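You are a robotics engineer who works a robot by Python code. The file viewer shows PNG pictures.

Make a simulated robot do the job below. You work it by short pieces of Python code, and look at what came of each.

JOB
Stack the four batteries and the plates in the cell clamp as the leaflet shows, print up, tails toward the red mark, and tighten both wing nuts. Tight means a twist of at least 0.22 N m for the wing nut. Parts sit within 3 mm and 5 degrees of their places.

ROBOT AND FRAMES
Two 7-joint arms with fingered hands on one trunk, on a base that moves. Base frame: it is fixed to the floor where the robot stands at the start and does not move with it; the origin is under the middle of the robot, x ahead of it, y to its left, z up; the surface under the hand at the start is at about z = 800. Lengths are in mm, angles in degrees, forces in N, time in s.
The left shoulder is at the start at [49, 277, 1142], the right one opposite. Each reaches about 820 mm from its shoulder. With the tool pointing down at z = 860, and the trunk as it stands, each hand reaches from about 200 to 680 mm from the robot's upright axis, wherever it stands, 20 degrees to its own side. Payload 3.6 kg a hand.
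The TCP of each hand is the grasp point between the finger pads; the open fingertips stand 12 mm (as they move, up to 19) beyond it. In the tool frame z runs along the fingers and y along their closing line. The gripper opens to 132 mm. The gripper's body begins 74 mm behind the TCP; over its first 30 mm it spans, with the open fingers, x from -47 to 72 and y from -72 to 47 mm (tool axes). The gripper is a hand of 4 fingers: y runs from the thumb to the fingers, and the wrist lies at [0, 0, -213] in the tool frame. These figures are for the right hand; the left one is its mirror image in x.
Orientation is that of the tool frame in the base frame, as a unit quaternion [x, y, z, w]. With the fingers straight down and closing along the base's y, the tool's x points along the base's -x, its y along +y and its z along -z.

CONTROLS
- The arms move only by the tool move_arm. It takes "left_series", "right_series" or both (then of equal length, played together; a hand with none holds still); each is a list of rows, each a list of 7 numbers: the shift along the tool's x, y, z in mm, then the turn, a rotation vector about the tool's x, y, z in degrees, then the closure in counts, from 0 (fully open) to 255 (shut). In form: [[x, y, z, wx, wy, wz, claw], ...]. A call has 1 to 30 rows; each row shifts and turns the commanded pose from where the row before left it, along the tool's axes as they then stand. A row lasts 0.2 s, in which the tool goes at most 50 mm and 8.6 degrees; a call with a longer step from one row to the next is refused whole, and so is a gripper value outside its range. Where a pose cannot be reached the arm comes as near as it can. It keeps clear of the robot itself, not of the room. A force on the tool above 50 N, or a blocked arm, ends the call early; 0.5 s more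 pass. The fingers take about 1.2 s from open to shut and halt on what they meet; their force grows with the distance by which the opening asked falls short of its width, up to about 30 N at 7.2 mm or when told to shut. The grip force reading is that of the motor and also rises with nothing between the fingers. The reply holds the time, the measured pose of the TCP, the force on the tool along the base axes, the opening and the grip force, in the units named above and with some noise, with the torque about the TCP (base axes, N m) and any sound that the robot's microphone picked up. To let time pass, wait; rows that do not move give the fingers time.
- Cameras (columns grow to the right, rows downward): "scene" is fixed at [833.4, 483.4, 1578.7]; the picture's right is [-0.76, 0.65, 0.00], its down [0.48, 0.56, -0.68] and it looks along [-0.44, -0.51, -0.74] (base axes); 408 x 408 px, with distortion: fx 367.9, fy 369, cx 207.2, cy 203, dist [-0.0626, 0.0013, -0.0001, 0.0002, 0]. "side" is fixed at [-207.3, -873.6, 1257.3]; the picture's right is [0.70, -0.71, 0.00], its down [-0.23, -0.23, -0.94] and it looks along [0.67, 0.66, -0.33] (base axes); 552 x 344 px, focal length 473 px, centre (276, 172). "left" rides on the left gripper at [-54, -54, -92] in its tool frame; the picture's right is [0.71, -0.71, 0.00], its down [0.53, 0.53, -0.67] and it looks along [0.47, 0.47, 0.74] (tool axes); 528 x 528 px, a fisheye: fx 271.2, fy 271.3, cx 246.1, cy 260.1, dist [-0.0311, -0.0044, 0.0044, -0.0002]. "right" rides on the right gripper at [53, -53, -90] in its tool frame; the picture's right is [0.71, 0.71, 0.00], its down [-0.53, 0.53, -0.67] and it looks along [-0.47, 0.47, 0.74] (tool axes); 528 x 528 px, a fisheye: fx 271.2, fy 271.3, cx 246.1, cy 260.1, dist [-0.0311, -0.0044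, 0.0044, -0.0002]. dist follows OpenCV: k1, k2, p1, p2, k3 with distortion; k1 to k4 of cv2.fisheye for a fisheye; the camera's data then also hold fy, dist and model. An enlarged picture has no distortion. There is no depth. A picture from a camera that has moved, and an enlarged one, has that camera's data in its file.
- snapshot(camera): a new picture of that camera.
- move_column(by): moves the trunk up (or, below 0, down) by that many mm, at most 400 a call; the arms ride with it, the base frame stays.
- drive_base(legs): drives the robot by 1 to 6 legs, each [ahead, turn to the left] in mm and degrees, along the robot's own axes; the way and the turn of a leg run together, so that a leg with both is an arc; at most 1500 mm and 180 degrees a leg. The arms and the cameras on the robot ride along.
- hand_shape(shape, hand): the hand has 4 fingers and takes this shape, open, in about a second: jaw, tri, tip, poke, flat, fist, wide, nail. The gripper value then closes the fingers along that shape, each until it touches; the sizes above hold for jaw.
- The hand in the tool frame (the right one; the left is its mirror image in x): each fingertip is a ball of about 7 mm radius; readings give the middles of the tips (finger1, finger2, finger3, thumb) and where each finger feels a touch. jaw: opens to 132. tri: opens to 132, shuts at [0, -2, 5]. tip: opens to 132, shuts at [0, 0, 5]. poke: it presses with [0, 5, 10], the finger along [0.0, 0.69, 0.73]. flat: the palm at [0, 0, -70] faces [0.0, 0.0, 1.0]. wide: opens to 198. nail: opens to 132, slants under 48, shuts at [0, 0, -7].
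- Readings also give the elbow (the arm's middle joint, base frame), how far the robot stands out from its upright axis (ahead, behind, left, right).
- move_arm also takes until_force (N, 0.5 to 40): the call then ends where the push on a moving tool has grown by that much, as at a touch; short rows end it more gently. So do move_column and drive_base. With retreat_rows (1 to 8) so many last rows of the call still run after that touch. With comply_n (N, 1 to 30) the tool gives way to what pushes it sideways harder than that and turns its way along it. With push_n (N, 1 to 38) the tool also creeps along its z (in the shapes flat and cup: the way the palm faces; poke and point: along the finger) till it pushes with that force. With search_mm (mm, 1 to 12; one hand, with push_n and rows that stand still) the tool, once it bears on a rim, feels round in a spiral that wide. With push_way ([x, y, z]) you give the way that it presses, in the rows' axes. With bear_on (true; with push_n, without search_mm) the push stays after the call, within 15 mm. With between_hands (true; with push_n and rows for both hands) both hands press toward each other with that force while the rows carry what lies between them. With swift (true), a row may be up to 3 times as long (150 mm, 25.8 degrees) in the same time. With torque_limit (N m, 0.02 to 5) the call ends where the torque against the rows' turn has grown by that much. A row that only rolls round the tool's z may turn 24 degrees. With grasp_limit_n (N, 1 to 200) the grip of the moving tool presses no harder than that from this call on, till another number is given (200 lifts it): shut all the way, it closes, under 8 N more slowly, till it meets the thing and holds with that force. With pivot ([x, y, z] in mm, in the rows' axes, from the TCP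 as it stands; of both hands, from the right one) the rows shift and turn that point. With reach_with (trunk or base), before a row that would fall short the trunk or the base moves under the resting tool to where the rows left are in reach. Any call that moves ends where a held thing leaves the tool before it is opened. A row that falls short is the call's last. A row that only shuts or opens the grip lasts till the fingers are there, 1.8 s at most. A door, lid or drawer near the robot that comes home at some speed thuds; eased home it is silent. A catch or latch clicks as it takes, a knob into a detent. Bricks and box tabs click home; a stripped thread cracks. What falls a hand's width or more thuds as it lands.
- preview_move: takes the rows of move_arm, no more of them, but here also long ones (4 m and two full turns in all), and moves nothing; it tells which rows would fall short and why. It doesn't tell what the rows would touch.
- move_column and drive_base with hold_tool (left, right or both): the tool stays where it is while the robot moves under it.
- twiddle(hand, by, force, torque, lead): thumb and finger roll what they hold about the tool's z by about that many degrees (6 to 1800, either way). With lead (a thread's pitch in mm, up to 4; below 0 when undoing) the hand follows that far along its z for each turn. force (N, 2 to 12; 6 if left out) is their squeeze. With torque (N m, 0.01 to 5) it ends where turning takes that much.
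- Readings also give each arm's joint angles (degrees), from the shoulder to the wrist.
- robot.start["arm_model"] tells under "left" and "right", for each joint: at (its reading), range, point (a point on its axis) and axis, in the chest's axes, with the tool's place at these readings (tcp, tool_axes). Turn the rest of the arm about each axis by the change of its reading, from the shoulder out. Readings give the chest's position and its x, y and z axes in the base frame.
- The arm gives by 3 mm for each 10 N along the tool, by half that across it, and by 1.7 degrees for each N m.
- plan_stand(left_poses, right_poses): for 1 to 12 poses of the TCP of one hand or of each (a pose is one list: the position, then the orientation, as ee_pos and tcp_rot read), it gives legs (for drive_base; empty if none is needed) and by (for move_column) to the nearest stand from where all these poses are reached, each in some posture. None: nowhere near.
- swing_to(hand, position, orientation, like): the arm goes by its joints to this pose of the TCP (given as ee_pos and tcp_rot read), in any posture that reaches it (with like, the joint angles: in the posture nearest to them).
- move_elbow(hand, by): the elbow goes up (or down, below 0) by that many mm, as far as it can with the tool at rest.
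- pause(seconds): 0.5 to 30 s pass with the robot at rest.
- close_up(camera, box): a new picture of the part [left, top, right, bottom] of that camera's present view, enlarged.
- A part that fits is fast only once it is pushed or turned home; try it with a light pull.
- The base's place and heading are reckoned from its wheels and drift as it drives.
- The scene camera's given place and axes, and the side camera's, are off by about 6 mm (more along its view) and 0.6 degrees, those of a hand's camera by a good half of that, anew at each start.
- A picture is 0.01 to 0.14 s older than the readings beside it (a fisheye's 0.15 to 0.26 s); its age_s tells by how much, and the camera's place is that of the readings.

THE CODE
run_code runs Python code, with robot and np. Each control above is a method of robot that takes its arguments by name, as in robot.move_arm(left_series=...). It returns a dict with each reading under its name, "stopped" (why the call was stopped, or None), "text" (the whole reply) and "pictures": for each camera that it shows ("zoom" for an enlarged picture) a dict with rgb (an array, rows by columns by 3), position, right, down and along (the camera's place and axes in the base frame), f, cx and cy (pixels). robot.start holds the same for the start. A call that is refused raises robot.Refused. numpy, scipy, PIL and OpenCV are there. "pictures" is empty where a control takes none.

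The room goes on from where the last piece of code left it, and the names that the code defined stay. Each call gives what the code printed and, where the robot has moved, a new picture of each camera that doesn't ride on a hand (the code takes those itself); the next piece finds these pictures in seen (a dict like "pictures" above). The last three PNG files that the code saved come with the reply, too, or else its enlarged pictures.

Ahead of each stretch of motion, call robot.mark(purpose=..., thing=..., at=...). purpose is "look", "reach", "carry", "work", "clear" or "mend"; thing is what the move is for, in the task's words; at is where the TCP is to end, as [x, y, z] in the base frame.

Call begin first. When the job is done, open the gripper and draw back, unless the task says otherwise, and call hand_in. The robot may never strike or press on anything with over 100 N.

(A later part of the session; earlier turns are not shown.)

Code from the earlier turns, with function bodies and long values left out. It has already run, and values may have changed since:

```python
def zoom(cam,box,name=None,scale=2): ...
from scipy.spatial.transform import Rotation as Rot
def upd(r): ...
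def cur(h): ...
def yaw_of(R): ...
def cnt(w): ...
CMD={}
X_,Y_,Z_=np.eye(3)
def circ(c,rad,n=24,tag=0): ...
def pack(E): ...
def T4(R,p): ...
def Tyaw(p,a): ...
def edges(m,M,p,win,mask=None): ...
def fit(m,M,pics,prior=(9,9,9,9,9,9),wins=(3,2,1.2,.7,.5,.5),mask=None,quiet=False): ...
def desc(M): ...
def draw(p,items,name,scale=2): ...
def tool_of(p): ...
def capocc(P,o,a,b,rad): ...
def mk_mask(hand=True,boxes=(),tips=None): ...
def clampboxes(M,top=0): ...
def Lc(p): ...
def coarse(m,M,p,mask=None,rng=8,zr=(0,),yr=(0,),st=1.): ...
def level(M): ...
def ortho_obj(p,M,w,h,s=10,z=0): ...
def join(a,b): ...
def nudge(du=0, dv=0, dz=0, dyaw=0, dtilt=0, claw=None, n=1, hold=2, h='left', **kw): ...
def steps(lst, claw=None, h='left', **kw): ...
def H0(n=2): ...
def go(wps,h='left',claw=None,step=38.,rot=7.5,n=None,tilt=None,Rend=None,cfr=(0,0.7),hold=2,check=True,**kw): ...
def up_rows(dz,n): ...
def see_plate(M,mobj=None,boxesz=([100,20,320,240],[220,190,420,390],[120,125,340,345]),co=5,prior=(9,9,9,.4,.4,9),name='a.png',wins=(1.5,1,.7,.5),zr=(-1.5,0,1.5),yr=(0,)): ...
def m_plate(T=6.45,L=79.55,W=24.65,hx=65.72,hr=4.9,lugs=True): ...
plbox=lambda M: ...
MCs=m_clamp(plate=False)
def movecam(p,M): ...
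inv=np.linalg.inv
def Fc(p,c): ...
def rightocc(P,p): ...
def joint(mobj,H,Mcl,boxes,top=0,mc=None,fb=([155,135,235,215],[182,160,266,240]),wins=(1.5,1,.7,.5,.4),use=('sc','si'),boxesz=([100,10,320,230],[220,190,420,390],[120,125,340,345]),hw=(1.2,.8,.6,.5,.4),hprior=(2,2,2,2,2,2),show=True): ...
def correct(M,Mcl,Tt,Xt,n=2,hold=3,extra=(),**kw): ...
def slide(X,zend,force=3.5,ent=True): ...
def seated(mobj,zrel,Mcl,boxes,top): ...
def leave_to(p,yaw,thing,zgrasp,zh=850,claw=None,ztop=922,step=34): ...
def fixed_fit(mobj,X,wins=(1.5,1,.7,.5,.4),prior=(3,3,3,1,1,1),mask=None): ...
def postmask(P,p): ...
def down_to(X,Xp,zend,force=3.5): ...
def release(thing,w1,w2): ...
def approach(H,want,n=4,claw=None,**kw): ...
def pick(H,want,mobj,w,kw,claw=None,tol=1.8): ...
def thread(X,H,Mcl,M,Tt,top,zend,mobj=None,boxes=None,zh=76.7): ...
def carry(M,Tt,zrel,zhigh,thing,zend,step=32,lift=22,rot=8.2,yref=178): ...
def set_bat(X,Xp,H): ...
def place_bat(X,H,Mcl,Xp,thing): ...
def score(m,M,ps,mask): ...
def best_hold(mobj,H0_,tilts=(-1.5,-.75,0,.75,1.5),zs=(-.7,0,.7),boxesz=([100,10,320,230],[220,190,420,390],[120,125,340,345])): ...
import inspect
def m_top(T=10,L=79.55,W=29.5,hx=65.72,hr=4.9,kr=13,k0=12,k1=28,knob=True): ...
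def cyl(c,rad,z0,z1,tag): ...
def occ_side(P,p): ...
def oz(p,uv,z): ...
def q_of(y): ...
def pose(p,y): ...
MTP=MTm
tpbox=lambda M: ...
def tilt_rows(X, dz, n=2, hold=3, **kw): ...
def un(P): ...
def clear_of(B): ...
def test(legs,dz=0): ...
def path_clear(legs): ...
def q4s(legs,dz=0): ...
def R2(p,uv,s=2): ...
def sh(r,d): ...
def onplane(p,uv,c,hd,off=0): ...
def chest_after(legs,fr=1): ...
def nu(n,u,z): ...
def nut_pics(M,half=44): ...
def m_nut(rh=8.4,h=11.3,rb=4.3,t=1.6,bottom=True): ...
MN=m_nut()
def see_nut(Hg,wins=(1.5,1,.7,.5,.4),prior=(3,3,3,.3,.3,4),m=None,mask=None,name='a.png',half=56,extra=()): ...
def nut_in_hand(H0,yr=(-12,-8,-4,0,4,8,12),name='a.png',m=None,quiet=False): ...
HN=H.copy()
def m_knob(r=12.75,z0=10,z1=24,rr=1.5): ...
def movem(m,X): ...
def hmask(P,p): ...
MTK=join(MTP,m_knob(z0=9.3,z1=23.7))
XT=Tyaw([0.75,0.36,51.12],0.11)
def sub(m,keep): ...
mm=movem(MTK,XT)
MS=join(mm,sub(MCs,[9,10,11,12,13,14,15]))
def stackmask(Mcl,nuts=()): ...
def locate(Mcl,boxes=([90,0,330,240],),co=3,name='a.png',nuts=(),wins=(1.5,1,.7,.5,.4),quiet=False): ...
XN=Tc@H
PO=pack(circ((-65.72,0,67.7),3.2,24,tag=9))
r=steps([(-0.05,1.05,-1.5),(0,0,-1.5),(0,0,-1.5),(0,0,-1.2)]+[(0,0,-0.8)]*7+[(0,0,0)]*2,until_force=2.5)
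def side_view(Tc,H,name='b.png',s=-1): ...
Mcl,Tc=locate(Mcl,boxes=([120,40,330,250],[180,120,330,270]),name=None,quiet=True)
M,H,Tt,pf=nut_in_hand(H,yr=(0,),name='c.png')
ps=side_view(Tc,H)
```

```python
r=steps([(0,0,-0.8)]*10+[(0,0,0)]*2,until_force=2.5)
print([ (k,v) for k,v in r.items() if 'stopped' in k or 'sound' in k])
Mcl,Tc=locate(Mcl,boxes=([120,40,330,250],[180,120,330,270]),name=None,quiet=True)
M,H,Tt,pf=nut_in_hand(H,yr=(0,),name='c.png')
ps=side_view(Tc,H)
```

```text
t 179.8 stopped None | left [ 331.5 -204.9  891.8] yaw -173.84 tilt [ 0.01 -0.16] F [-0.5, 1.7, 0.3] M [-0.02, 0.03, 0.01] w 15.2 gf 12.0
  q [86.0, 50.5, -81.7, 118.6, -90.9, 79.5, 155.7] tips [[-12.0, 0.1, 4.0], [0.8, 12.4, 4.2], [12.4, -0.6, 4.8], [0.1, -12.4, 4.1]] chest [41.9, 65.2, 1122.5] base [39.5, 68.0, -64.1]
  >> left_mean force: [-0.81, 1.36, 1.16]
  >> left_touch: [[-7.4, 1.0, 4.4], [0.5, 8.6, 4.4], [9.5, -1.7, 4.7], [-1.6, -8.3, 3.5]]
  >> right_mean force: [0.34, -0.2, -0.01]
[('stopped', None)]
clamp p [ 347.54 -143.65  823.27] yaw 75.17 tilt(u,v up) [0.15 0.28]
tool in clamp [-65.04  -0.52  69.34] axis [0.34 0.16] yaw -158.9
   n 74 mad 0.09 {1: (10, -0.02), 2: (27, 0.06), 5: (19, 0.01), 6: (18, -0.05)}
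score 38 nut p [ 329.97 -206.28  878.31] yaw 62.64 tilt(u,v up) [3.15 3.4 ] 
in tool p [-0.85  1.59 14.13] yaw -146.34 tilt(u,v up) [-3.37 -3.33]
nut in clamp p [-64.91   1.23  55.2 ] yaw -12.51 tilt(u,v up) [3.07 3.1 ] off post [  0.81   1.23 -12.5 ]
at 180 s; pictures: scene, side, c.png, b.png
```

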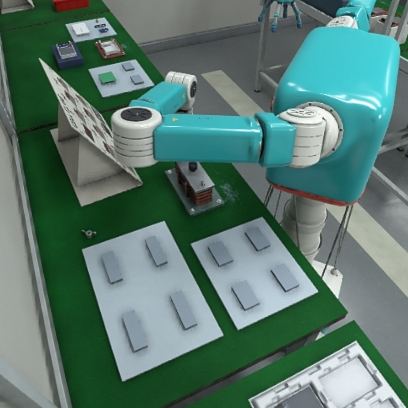

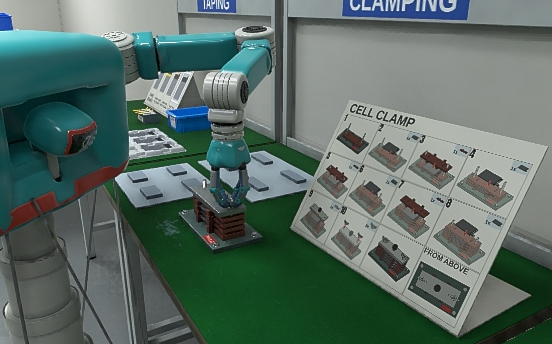

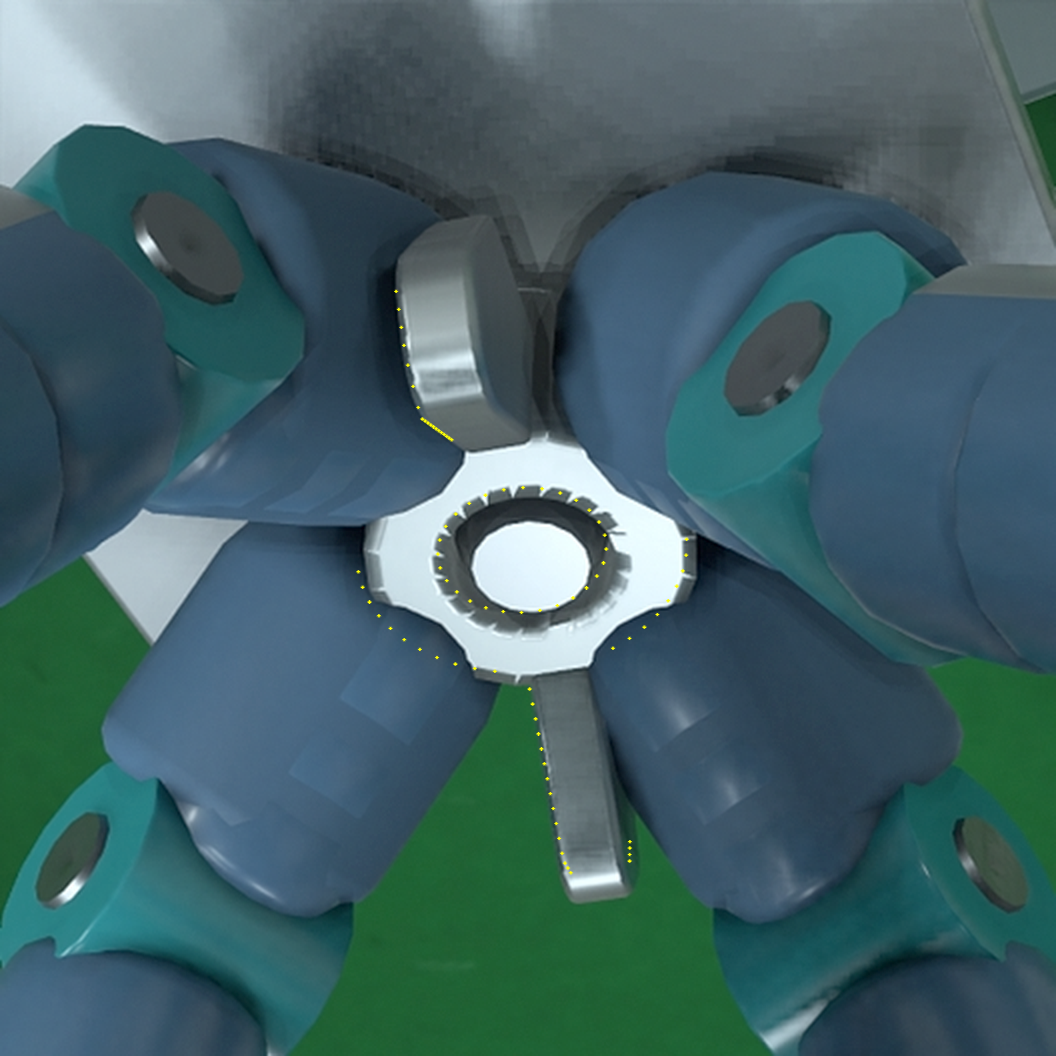

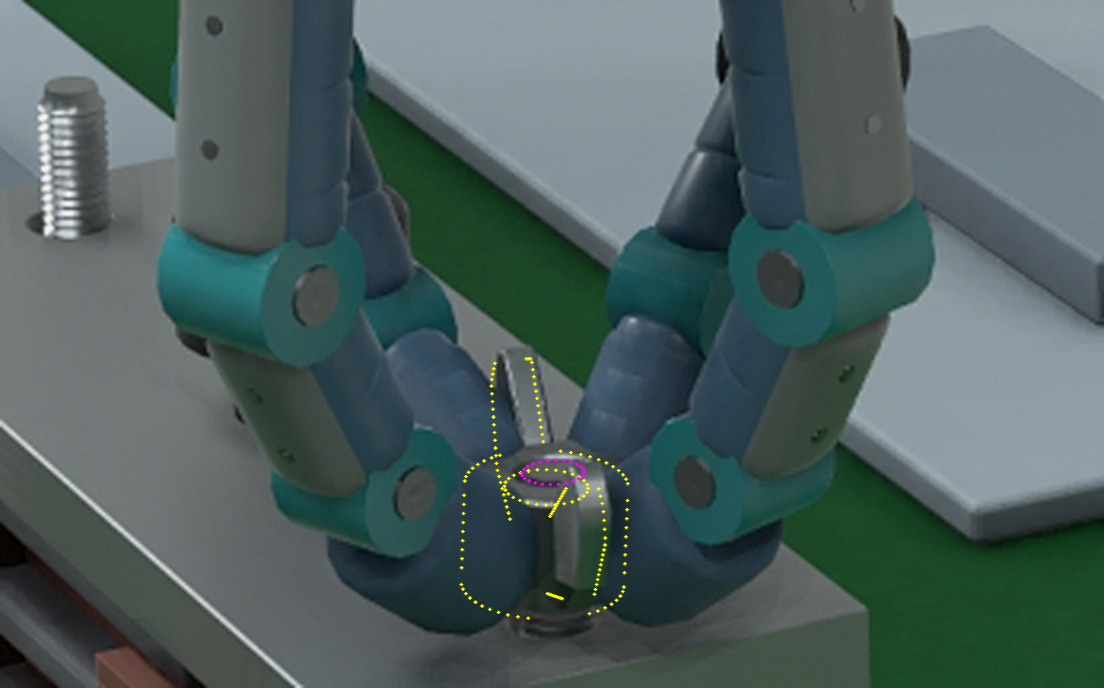

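```python
H=HN.copy(); H=Tyaw([0,0,0],0)@H
HN2=T4(Rot.from_euler('z',-1.2,degrees=True).as_matrix()@HN[:3,:3],[0.05,0.8,12.95])
r=steps([(0.2,0.2,-0.5)]+[(0,0,-0.5)]*7+[(0,0,0)]*3,until_force=2.5)
print([ (k,v) for k,v in r.items() if 'stopped' in k or 'sound' in k])
Mcl,Tc=locate(Mcl,boxes=([120,40,330,250],[180,120,330,270]),name=None,quiet=True)
ps=side_view(Tc,HN2)
pf=Lc(robot.snapshot(camera='left')['pictures']['left']); pz=Lc(zoom('left',[185,190,297,302])); draw(pz,[(MN,tool_of(pz)@HN2,(255,255,0))],'c.png')
```

```text
t 180.9 stopped stopped in row 3 (left hand): the force on the tool changed by as much as was asked; the commanded pose now lies on the row's line, as far along as the tool got | left [ 331.5 -205.   891.6] yaw -173.84 tilt [ 0.01 -0.16] F [-0.6, 2.6, 1.9] M [0.0, 0.03, -0.02] w 15.2 gf 12.2
  q [86.0, 50.5, -81.7, 118.5, -91.0, 79.5, 155.7] tips [[-12.0, 0.1, 4.0], [0.8, 12.4, 4.2], [11.7, 0.2, 3.7], [0.1, -12.4, 4.1]] chest [41.9, 65.3, 1122.5] base [39.5, 68.0, -64.1]
  >> left_touch: [[-7.2, 0.6, 4.1], [0.9, 9.0, 3.6], [8.7, -0.9, 3.8], [-0.9, -7.5, 3.2]]
  >> stopped in row 3 (left hand): the force on the tool changed by as much as was asked; the commanded pose now lies on the row's line, as far along as the tool got
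[('stopped', "stopped in row 3 (left hand): the force on the tool changed by as much as was asked; the commanded pose now lies on the row's line, as far along as the tool got"), ('stopped in row 3 (left hand)', "the force on the tool changed by as much as was asked; the commanded pose now lies on the row's line, as far along as the tool got")]
clamp p [ 347.58 -143.62  823.31] yaw 75.17 tilt(u,v up) [0.15 0.29]
tool in clamp [-65.1  -0.5  69.1] axis [0.35 0.19] yaw -158.9
nut in clamp p [-65.51   0.19  56.15] yaw -13.01 tilt(u,v up) [1.58 0.68] off post [  0.21   0.19 -11.55]
at 181 s; pictures: scene, side, b.png, c.png
```

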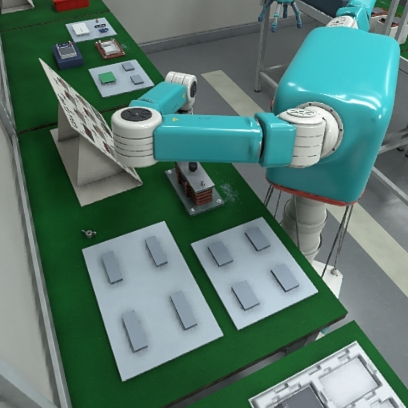

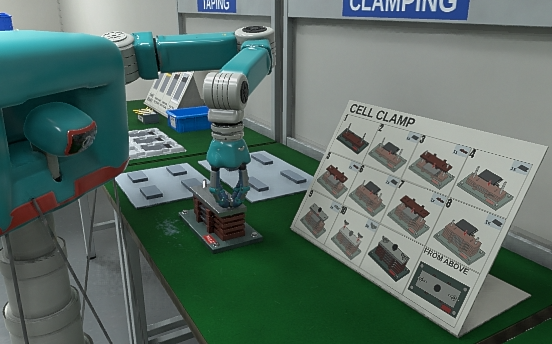

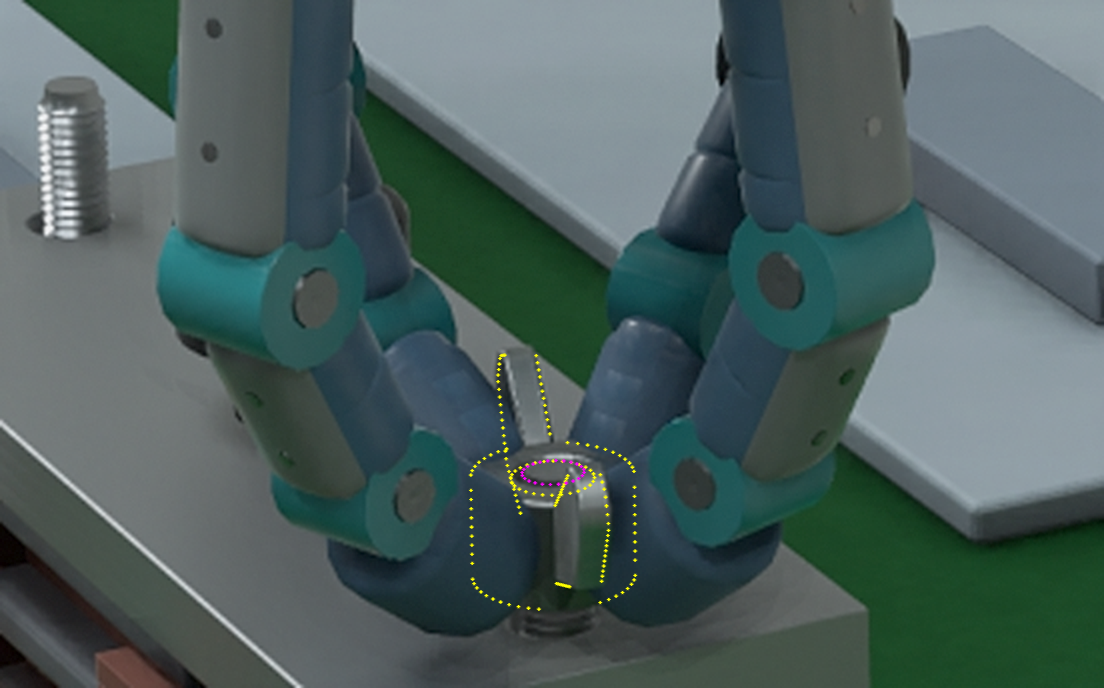

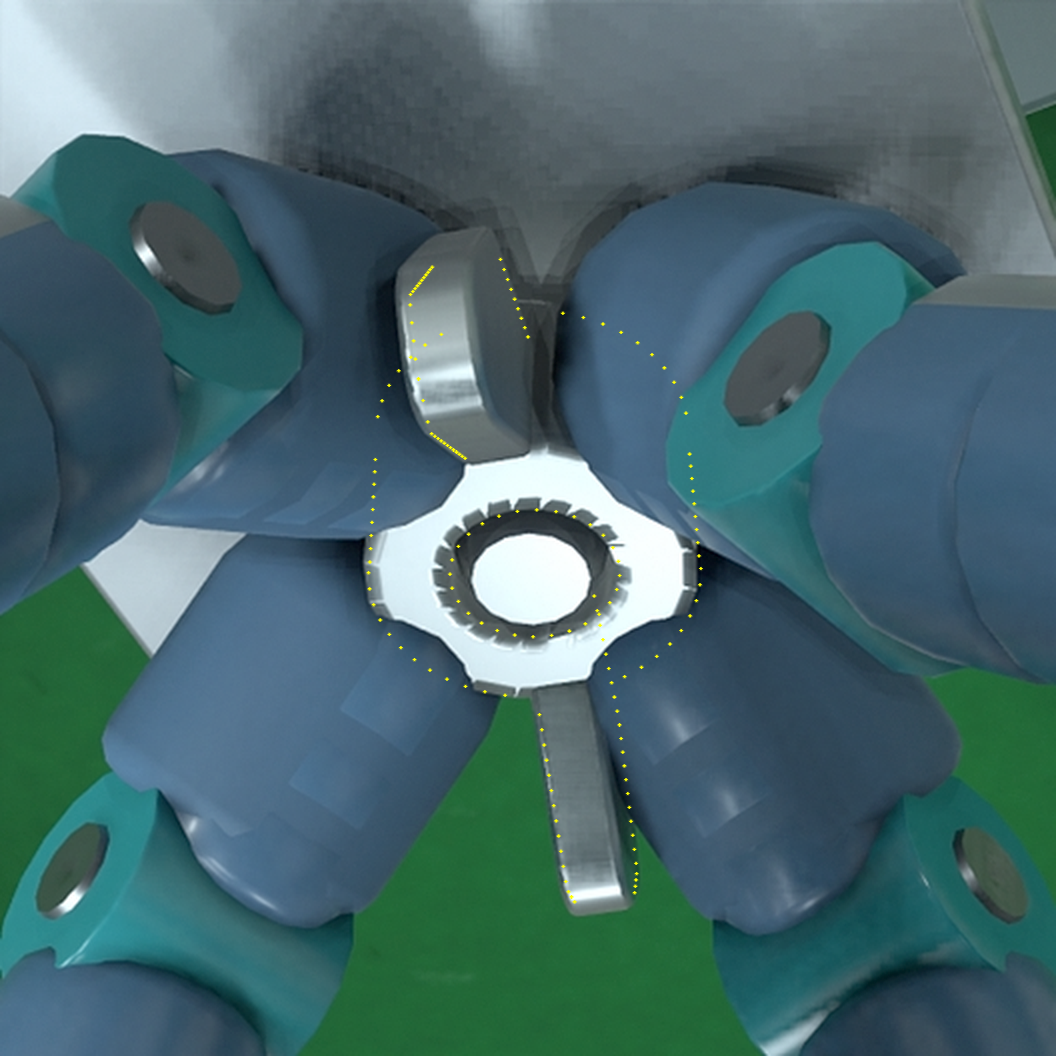

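```python
def show(r):
    print('t',r['time_s'],'stopped',r['stopped'],'pos',r['left_ee_pos'],'yaw %.1f'%yaw_of(cur('left')[1]),'q7',r['left_joint angles'][6],'F',r['left_force'],'M',r['left_moment'],'w',r['left_grip_width'],'gf',r['left_gripper_force'])
    for k,v in r.items():
        if k in('left_mean force','left_touch','left_fingertips') or 'sound' in k or 'heard' in k or 'mean' in k and 'left' in k: print('   ',k,v)
    known={'stopped','time_s','pictures','text'}
    for k,v in r.items():
        if k not in known and not k.startswith(('left','right','trunk','robot','stands','chest')): print('   >>',k,v)
def roll(total,first=12,top=24):
    n=max(0,int(np.ceil((abs(total)-2*first)/top-1e-9))); s=np.sign(total)
    return [s*first]+[s*(abs(total)-2*first)/n]*n+[s*first] if n else [total/2]*2
P,R=cur('left')
robot.mark(purpose='work',thing='first wing nut',at=[float(P[0]),float(P[1]),886.5])
c=CMD['left']['claw']; d=R.T@np.array([-0.1,0.4,0])
rows=[[float(d[0]),float(d[1]),0,0,0,6,c]]+[[0,0,a*1.25/360,0,0,a,c] for a in roll(306,first=14)]+[[0,0,0,0,0,0,c]]*2
try:
    r=upd(robot.move_arm(left_series=rows,torque_limit=0.15))
except robot.Refused as e:
    print('refused',e); r=None
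if r: show(r)
```

```text
t 184.8 stopped None pos [332.3, -205.5, 891.7] yaw -126.1 q7 -156.2 F [-0.7, -2.7, 1.7] M [0.04, -0.03, 0.05] w 16.8 gf 11.8
    left_mean force [-1.06, -2.12, 2.05]
    left_fingertips [[-11.1, -0.3, 4.1], [0.8, 12.4, 4.2], [11.7, 0.2, 3.7], [0.1, -12.4, 4.1]]
    left_touch [[-7.5, 0.0, 4.4], [1.2, 8.5, 4.0], [9.3, -0.5, 4.0], [-0.6, -8.1, 4.8]]
at 185 s; pictures: scene, side
```

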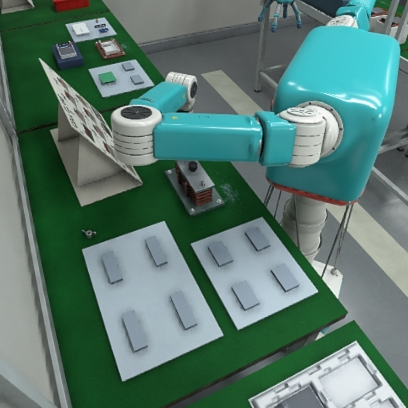

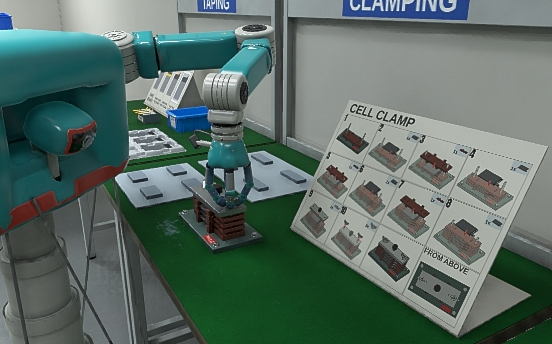

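```python
Mcl,Tc=locate(Mcl,boxes=([150,20,380,250],[180,120,330,270]),name='a.png',quiet=False)
ps=side_view(Tc,HN2)
pz=Lc(zoom('left',[185,190,297,302])); draw(pz,[(MN,tool_of(pz)@HN2,(255,255,0))],'c.png')
```

```text
n 254 mad 0.04 {11: (47, 0.02), 14: (7, -0.16), 15: (20, -0.32), 102: (49, -0.0), 111: (71, -0.03), 121: (37, -0.0), 122: (23, 0.09)}
   n 81 mad 0.03 {10: (9, 0.03), 14: (4, -0.02), 15: (11, -0.35), 102: (6, 0.04), 111: (32, 0.01), 121: (15, 0.0), 122: (4, 0.1)}
clamp p [ 346.62 -144.02  822.53] yaw 75.17 tilt(u,v up) [ 0.   -0.27]
tool in clamp [-64.41  -0.19  67.98] axis [ 0.37 -0.23] yaw -111.1
nut in clamp p [-65.26   0.11  55.04] yaw 34.75 tilt(u,v up) [1.71 1.33] off post [  0.46   0.11 -12.66]
at 185 s; pictures: a.png, b.png, c.png
```

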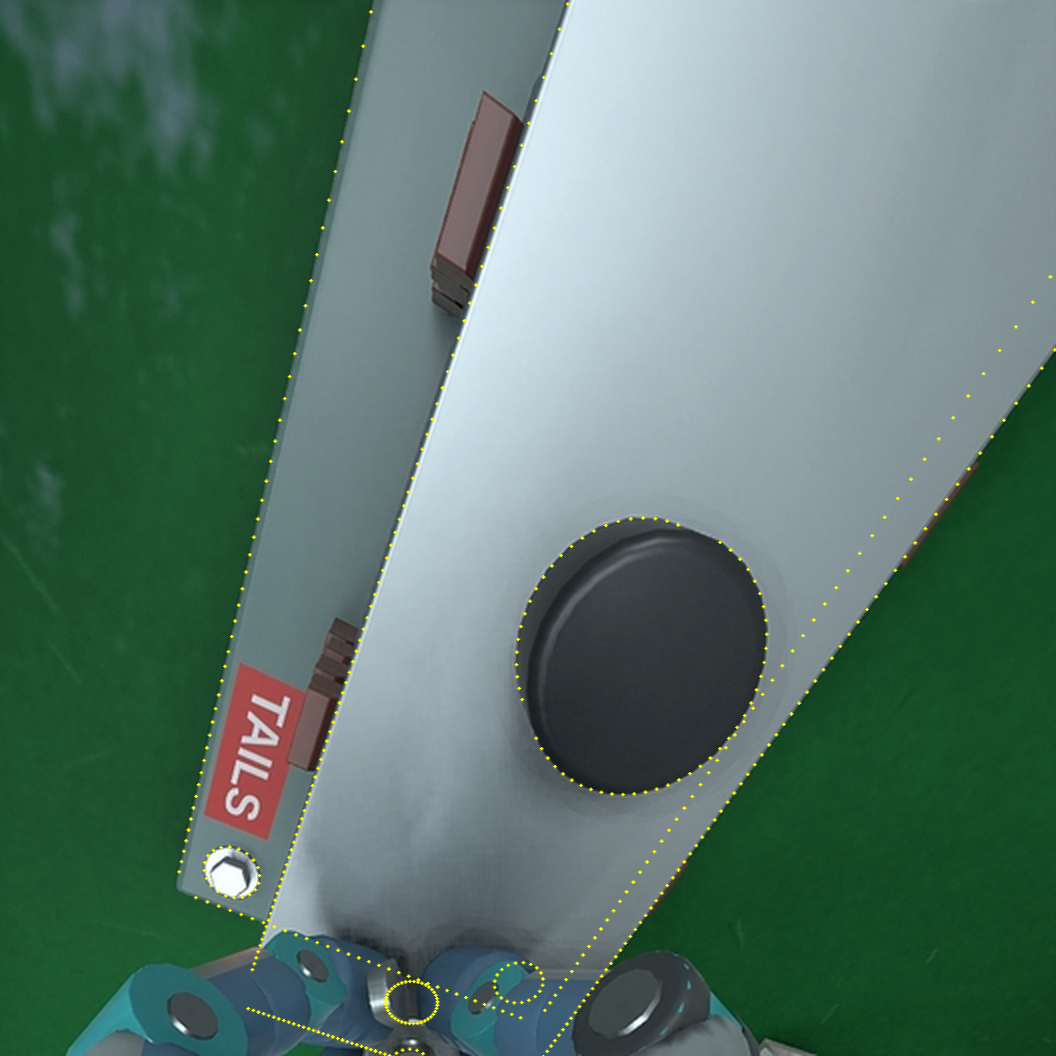

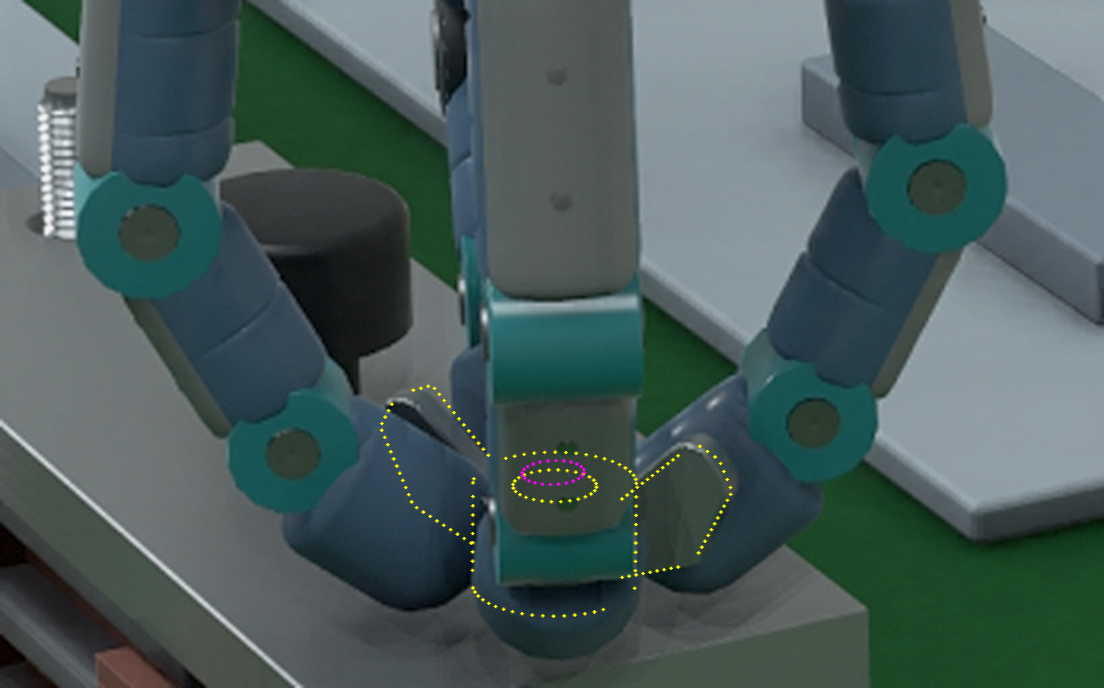

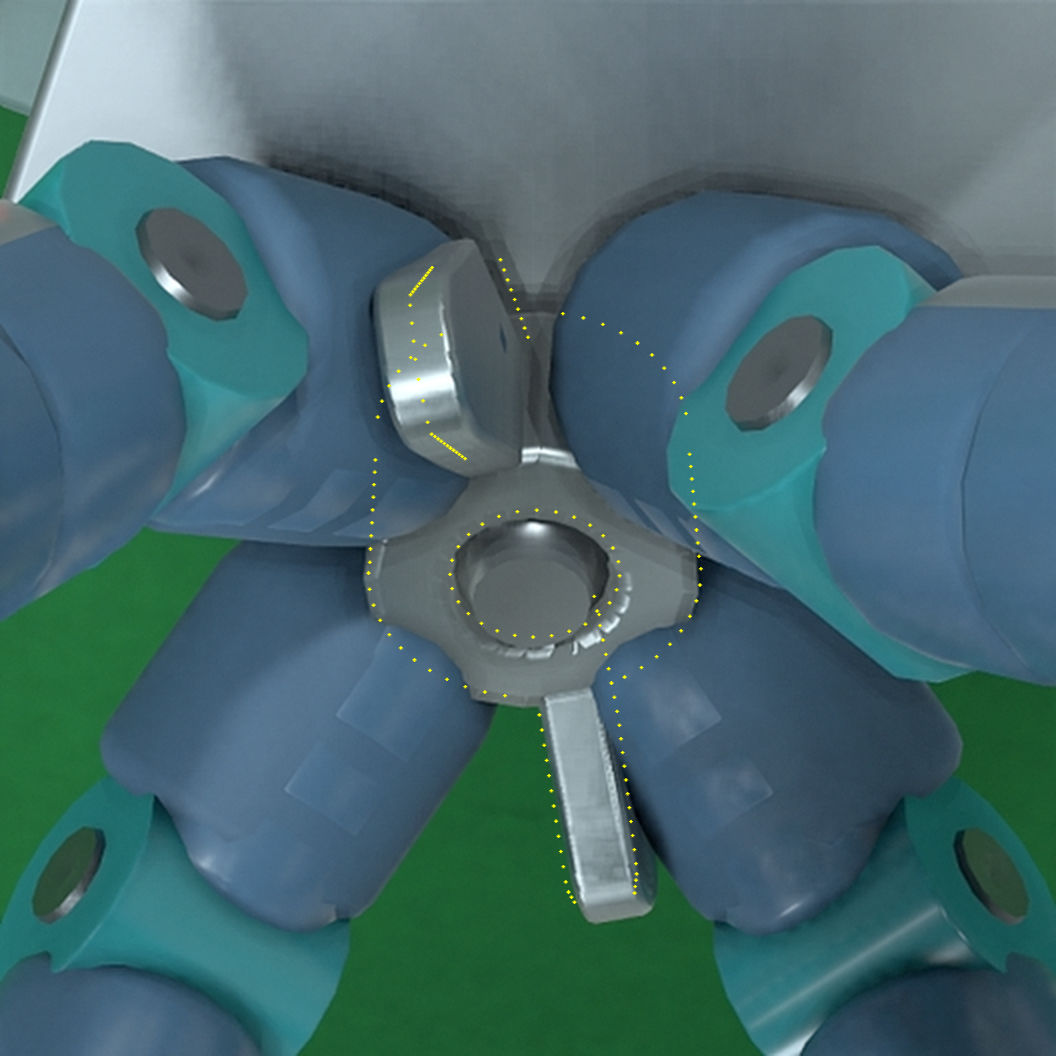

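```python
CO=cnt(46); CG=cnt(8)
r=upd(robot.move_arm(left_series=[[0,0,0,0,0,0,CO]])); CMD['left']['claw']=CO; show(r)
Mcl,Tc=locate(Mcl,boxes=([150,20,380,250],[180,120,330,270]),name=None,quiet=True)
ps=Fc(zoom('side',[200,170,260,218]),'si')
ring=pack(circ((-65.72,0,74.8),52.2,120,tag=1)+circ((-65.72,0,51.1),28,80,tag=2)+circ((-65.72,0,69),20.2,60,tag=3))
draw(ps,[(ring,np.eye(4),(255,0,255))],'b.png')
Hn=inv(Tc)@Tyaw([-65.72,0,55.0],39)
M,H,Tt,pf=see_nut(Hn,prior=(2,2,2,.3,.3,8),wins=(1.5,1,.7,.5,.4),name='c.png'); print('nut in clamp',desc(Tc@H))
```

```text
t 186.2 stopped None pos [331.8, -204.6, 890.7] yaw -126.1 q7 -156.2 F [0.2, 0.5, -1.0] M [0.0, -0.02, -0.05] w 45.6 gf 0.0
    left_mean force [-0.16, -0.81, 0.85]
    left_fingertips [[-30.4, 0.1, 5.5], [0.0, 28.8, 4.7], [29.0, 0.6, 5.3], [-0.4, -29.7, 5.2]]
clamp p [ 346.69 -144.18  822.6 ] yaw 75.18 tilt(u,v up) [-0.05 -0.27]
tool in clamp [-63.96  -0.59  67.25] axis [ 0.24 -0.23] yaw -111.0
   n 145 mad 0.10 {1: (21, -0.06), 2: (27, -0.03), 3: (14, 0.28), 4: (16, 0.07), 5: (32, 0.11), 6: (35, 0.03)}
nut p [ 329.85 -207.62  878.05] yaw 114.29 tilt(u,v up) [-0.15 -0.23] 
in tool p [ 0.29  1.68 11.87] yaw -150.16 tilt(u,v up) [-0.1   0.38] tool [ 330.61 -206.03  889.91]
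nut in clamp p [-65.68  -0.21  55.4 ] yaw 39.11 tilt(u,v up) [ 0.06 -0.05]
at 186 s; pictures: scene, side, b.png, c.png
```

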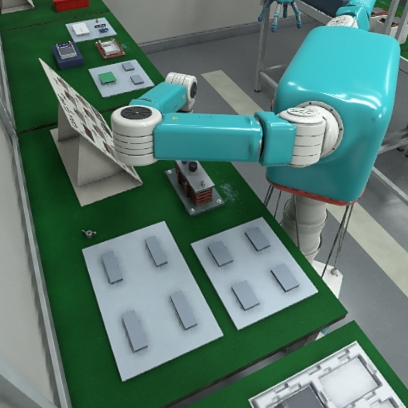

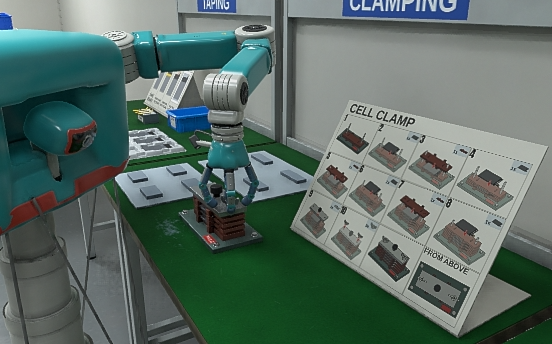

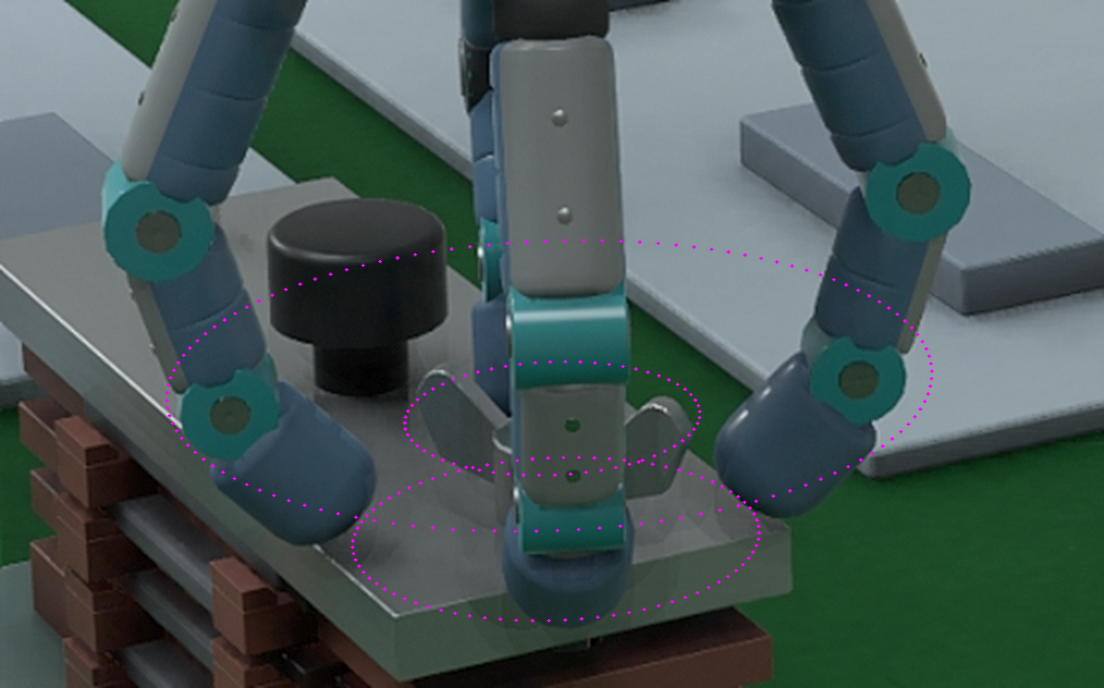

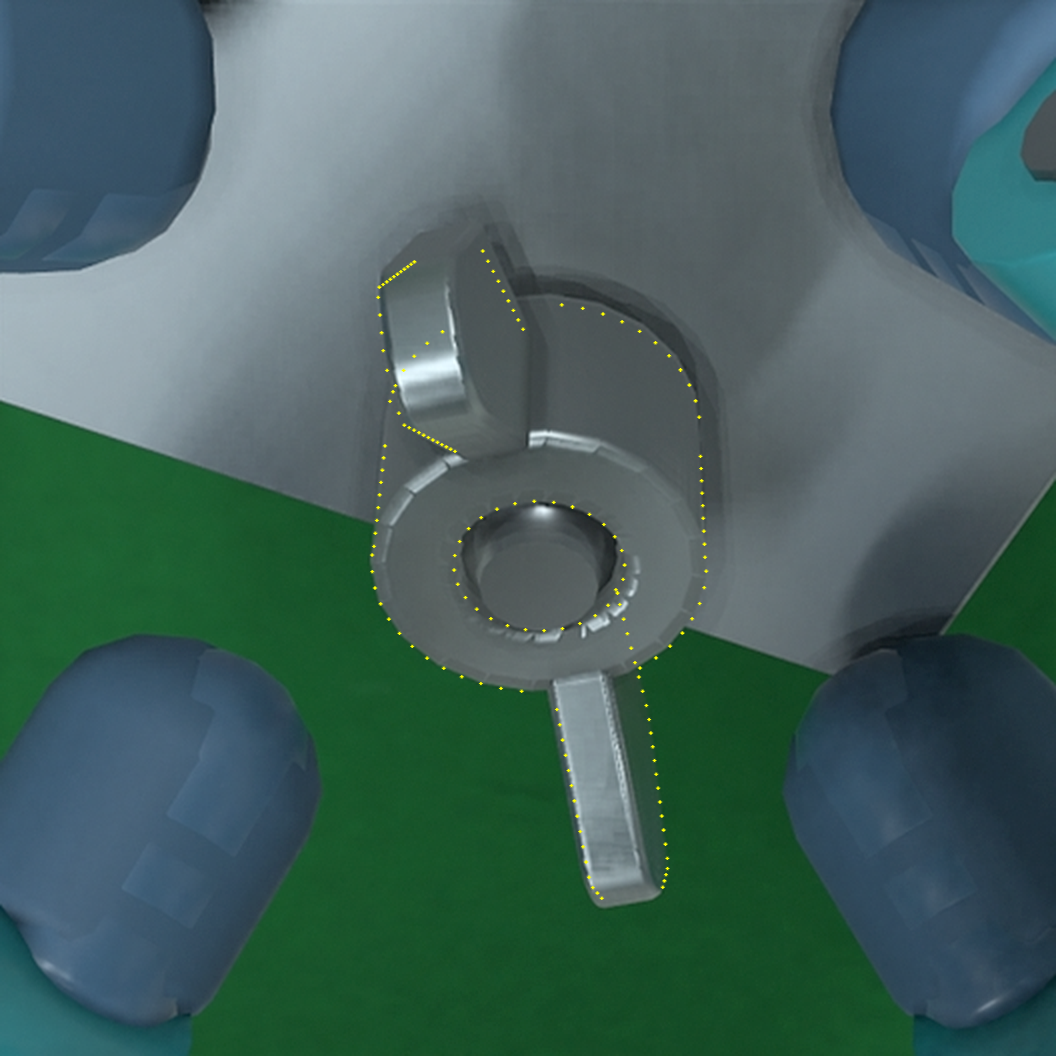

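```python
CO=cnt(44)
def cycle(back,fwd,shift=(0,0,0),limit=0.15,lag=10,open_end=True,**kw):
    c0=CMD['left']['claw']
    rows=[[float(shift[0]),float(shift[1]),float(shift[2]),0,0,-8,c0]]+[[0,0,0,0,0,a,c0] for a in roll(-(back-8),first=16)]
    rows+=[[0,0,0,0,0,0,CG]]+[[0,0,a*1.25/360*(fwd-lag)/fwd,0,0,a,CG] for a in roll(fwd,first=12)]
    if open_end: rows+=[[0,0,0,0,0,0,CG],[0,0,0,0,0,0,CO]][(1 if len(rows)>28 else 0):]
    r=upd(robot.move_arm(left_series=rows,torque_limit=limit,**kw)); CMD['left']['claw']=CO if open_end and not r['stopped'] else CG; print(len(rows),'rows'); show(r); return r
MN=m_nut(h=11.75)
def look(s,z,yaw_tool=-150,name='c.png',boxes=([150,20,380,250],[180,120,330,270]),nuts=()):
    global Mcl,Tc
    Mcl,Tc=locate(Mcl,boxes=boxes,name=None,quiet=True,nuts=nuts)
    y=np.degrees(np.arctan2(Tc[1,0],Tc[0,0]))-yaw_tool
    Hn=inv(Tc)@Tyaw([s*65.72,0,z],y); best=None
    pf=Lc(robot.snapshot(camera='left')['pictures']['left']); pz=Lc(zoom('left',[185,190,297,302])); Tt=tool_of(pz)
    for dy in (-12,-6,0,6,12):
        M=fit(MN,Tt@Hn@Tyaw([0,0,0],dy),[pz],wins=(1,.7,.5,.3),prior=(1,1,1.5,.3,.3,8),quiet=True)
        ok,q,n,sc,uv=edges(MN,M,pz,.4); e=np.abs(((q-uv)*n).sum(1)/sc); sco=np.exp(-(e[ok]/.12)**2).sum()
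        if best is None or sco>best[0]: best=(sco,M)
    H=inv(Tt)@best[1]; print('score %.0f'%best[0],'nut in tool',desc(H),'\nnut in clamp',desc(Tc@H)); draw(pz,[(MN,best[1],(255,255,0))],name); return H
r=cycle(282,282,shift=(0.2,0.8,-2.2))
H=look(-1,54.05)
zoom('side',[200,170,260,218],'b.png');
```

```text
30 rows
t 194.3 stopped None pos [332.4, -206.4, 891.2] yaw -126.0 q7 -156.0 F [0.1, -0.5, 0.0] M [0.06, 0.0, 0.0] w 43.1 gf 0.1
    left_mean force [0.61, -0.24, -0.64]
    left_fingertips [[-26.7, 0.1, 5.3], [0.5, 27.5, 4.4], [28.3, -0.9, 4.3], [-0.1, -27.6, 5.5]]
clamp p [ 346.5  -144.16  823.95] yaw 75.27 tilt(u,v up) [-0.04 -0.17]
tool in clamp [-65.01  -0.11  69.04] axis [ 0.15 -0.06] yaw -110.9
score 49 nut in tool p [ 0.    0.27 14.67] yaw -147.34 tilt(u,v up) [-0.14  0.17] 
nut in clamp p [-65.29  -0.    54.37] yaw 36.45 tilt(u,v up) [ 0.06 -0.02]
at 194 s; pictures: scene, side, c.png, b.png
```

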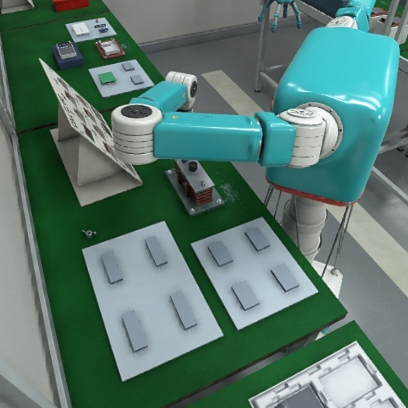

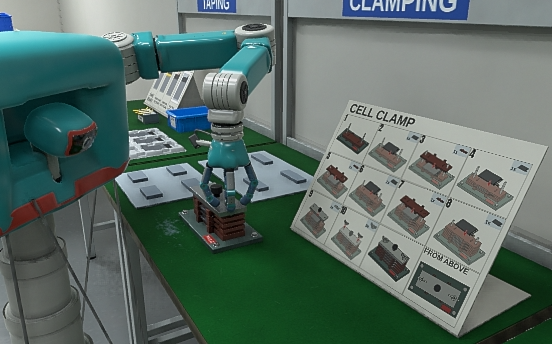

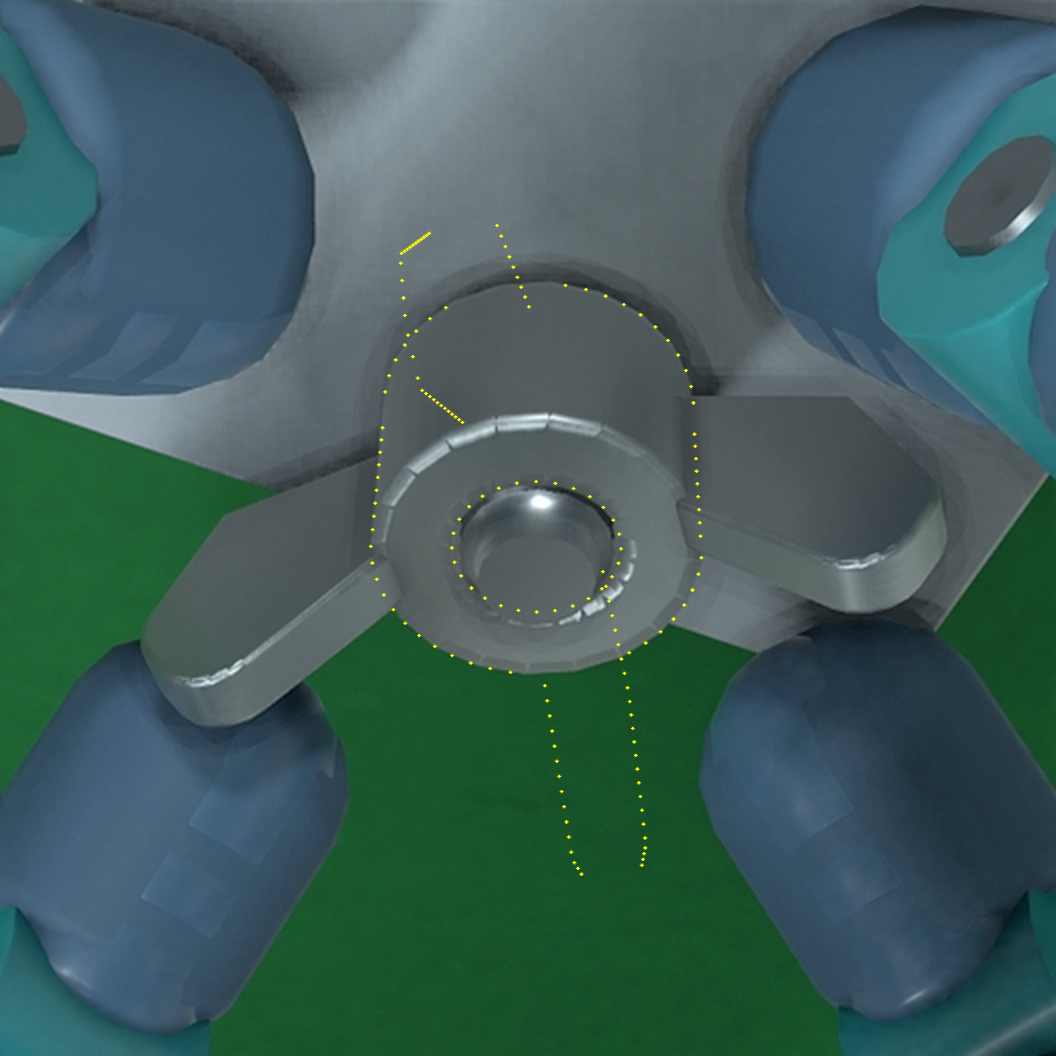

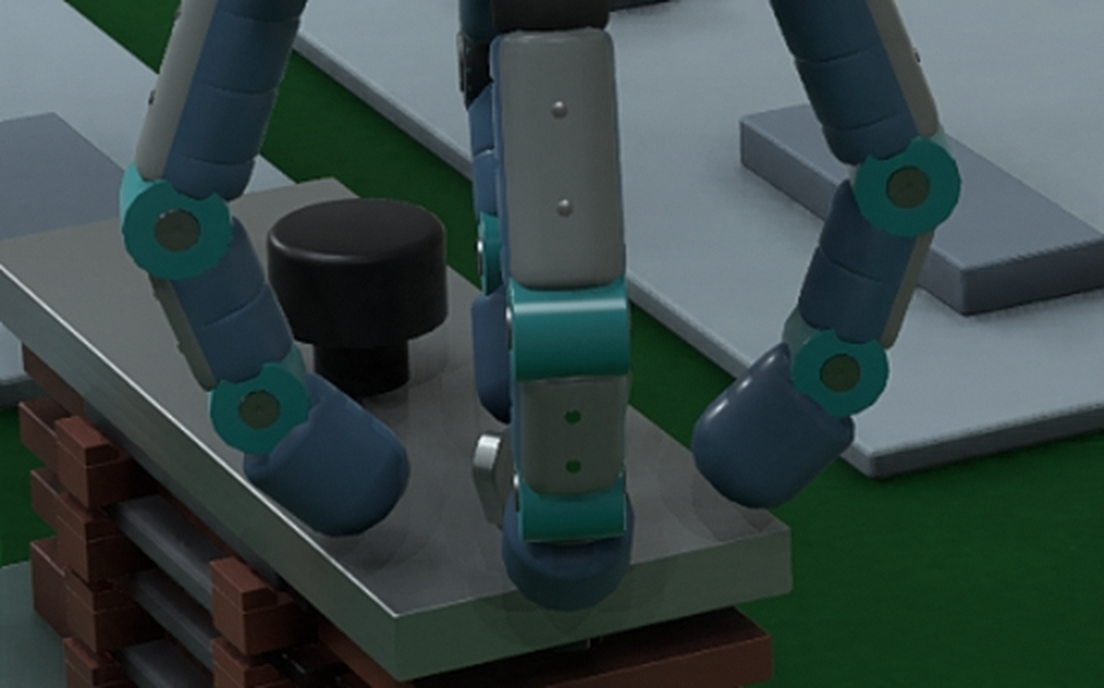

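```python
def look(s,z,yaw_tool=-150,name='c.png',boxes=([150,20,380,250],[180,120,330,270]),nuts=(),dys=(-12,-6,0,6,12,78,84,90,96,102)):
    global Mcl,Tc
    Mcl,Tc=locate(Mcl,boxes=boxes,name=None,quiet=True,nuts=nuts)
    y=np.degrees(np.arctan2(Tc[1,0],Tc[0,0]))-yaw_tool
    Hn=inv(Tc)@Tyaw([s*65.72,0,z],y); best=None
    pz=Lc(zoom('left',[185,190,297,302])); Tt=tool_of(pz)
    for dy in dys:
        M=fit(MN,Tt@Hn@Tyaw([0,0,0],dy),[pz],wins=(1,.7,.5,.3),prior=(1,1,1.5,.3,.3,8),quiet=True)
        ok,q,n,sc,uv=edges(MN,M,pz,.4); e=np.abs(((q-uv)*n).sum(1)/sc); sco=np.exp(-(e[ok]/.15)**2).sum()
        if best is None or sco>best[0]: best=(sco,M)
    H=inv(Tt)@best[1]; print('score %.0f'%best[0],'nut in tool',desc(H),'\nnut in clamp',desc(Tc@H)); draw(pz,[(MN,best[1],(255,255,0))],name); return H
H=look(-1,54.15)
CO=cnt(45)
r=cycle(282,282,shift=(0,-0.3,0))
H=look(-1,53.2)
if not r['stopped']:
    r=cycle(282,282)
    H=look(-1,52.3)
zoom('side',[200,170,260,218],'b.png');
```

```text
clamp p [ 346.5  -144.15  823.96] yaw 75.28 tilt(u,v up) [-0.04 -0.17]
tool in clamp [-65.01  -0.11  69.04] axis [ 0.16 -0.07] yaw -110.9
score 62 nut in tool p [-0.    0.27 14.69] yaw 115.08 tilt(u,v up) [0.18 0.12] 
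nut in clamp p [-65.3    0.01  54.35] yaw 134.04 tilt(u,v up) [-0.02 -0.05]
30 rows
t 202.7 stopped None pos [331.4, -205.9, 890.1] yaw -125.7 q7 -155.9 F [0.0, 1.5, 0.9] M [-0.02, 0.02, -0.03] w 44.1 gf 0.0
    left_mean force [0.14, 0.08, -0.13]
    left_fingertips [[-29.2, 0.2, 5.3], [0.9, 29.9, 4.9], [29.1, -0.7, 4.8], [-0.1, -29.1, 6.2]]
clamp p [ 347.33 -145.38  822.78] yaw 75.18 tilt(u,v up) [-0.07 -0.16]
tool in clamp [-64.1   -0.34  67.66] axis [0.01 0.01] yaw -110.9
score 83 nut in tool p [ 0.16  1.29 14.3 ] yaw -148.64 tilt(u,v up) [-0.03  0.02] 
nut in clamp p [-65.37  -0.03  53.36] yaw 37.74 tilt(u,v up) [ 0.02 -0.02]
30 rows
t 211.1 stopped None pos [333.5, -206.7, 887.8] yaw -125.9 q7 -156.2 F [0.5, 0.3, 0.1] M [0.01, -0.02, 0.0] w 44.7 gf 0.1
    left_mean force [0.3, -0.15, -0.89]
    left_fingertips [[-29.2, 0.2, 5.3], [0.9, 29.9, 4.9], [29.1, -0.7, 4.8], [0.1, -29.4, 4.6]]
clamp p [ 347.68 -144.57  822.41] yaw 75.16 tilt(u,v up) [-0.01 -0.18]
tool in clamp [-64.33  -1.01  66.39] axis [ 0.14 -0.18] yaw -110.9
score 64 nut in tool p [-0.59  1.2  13.89] yaw 114.79 tilt(u,v up) [0.23 0.03] 
nut in clamp p [-65.27   0.01  52.51] yaw 134.32 tilt(u,v up) [-0.   -0.06]
at 211 s; pictures: scene, side, c.png, b.png
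```

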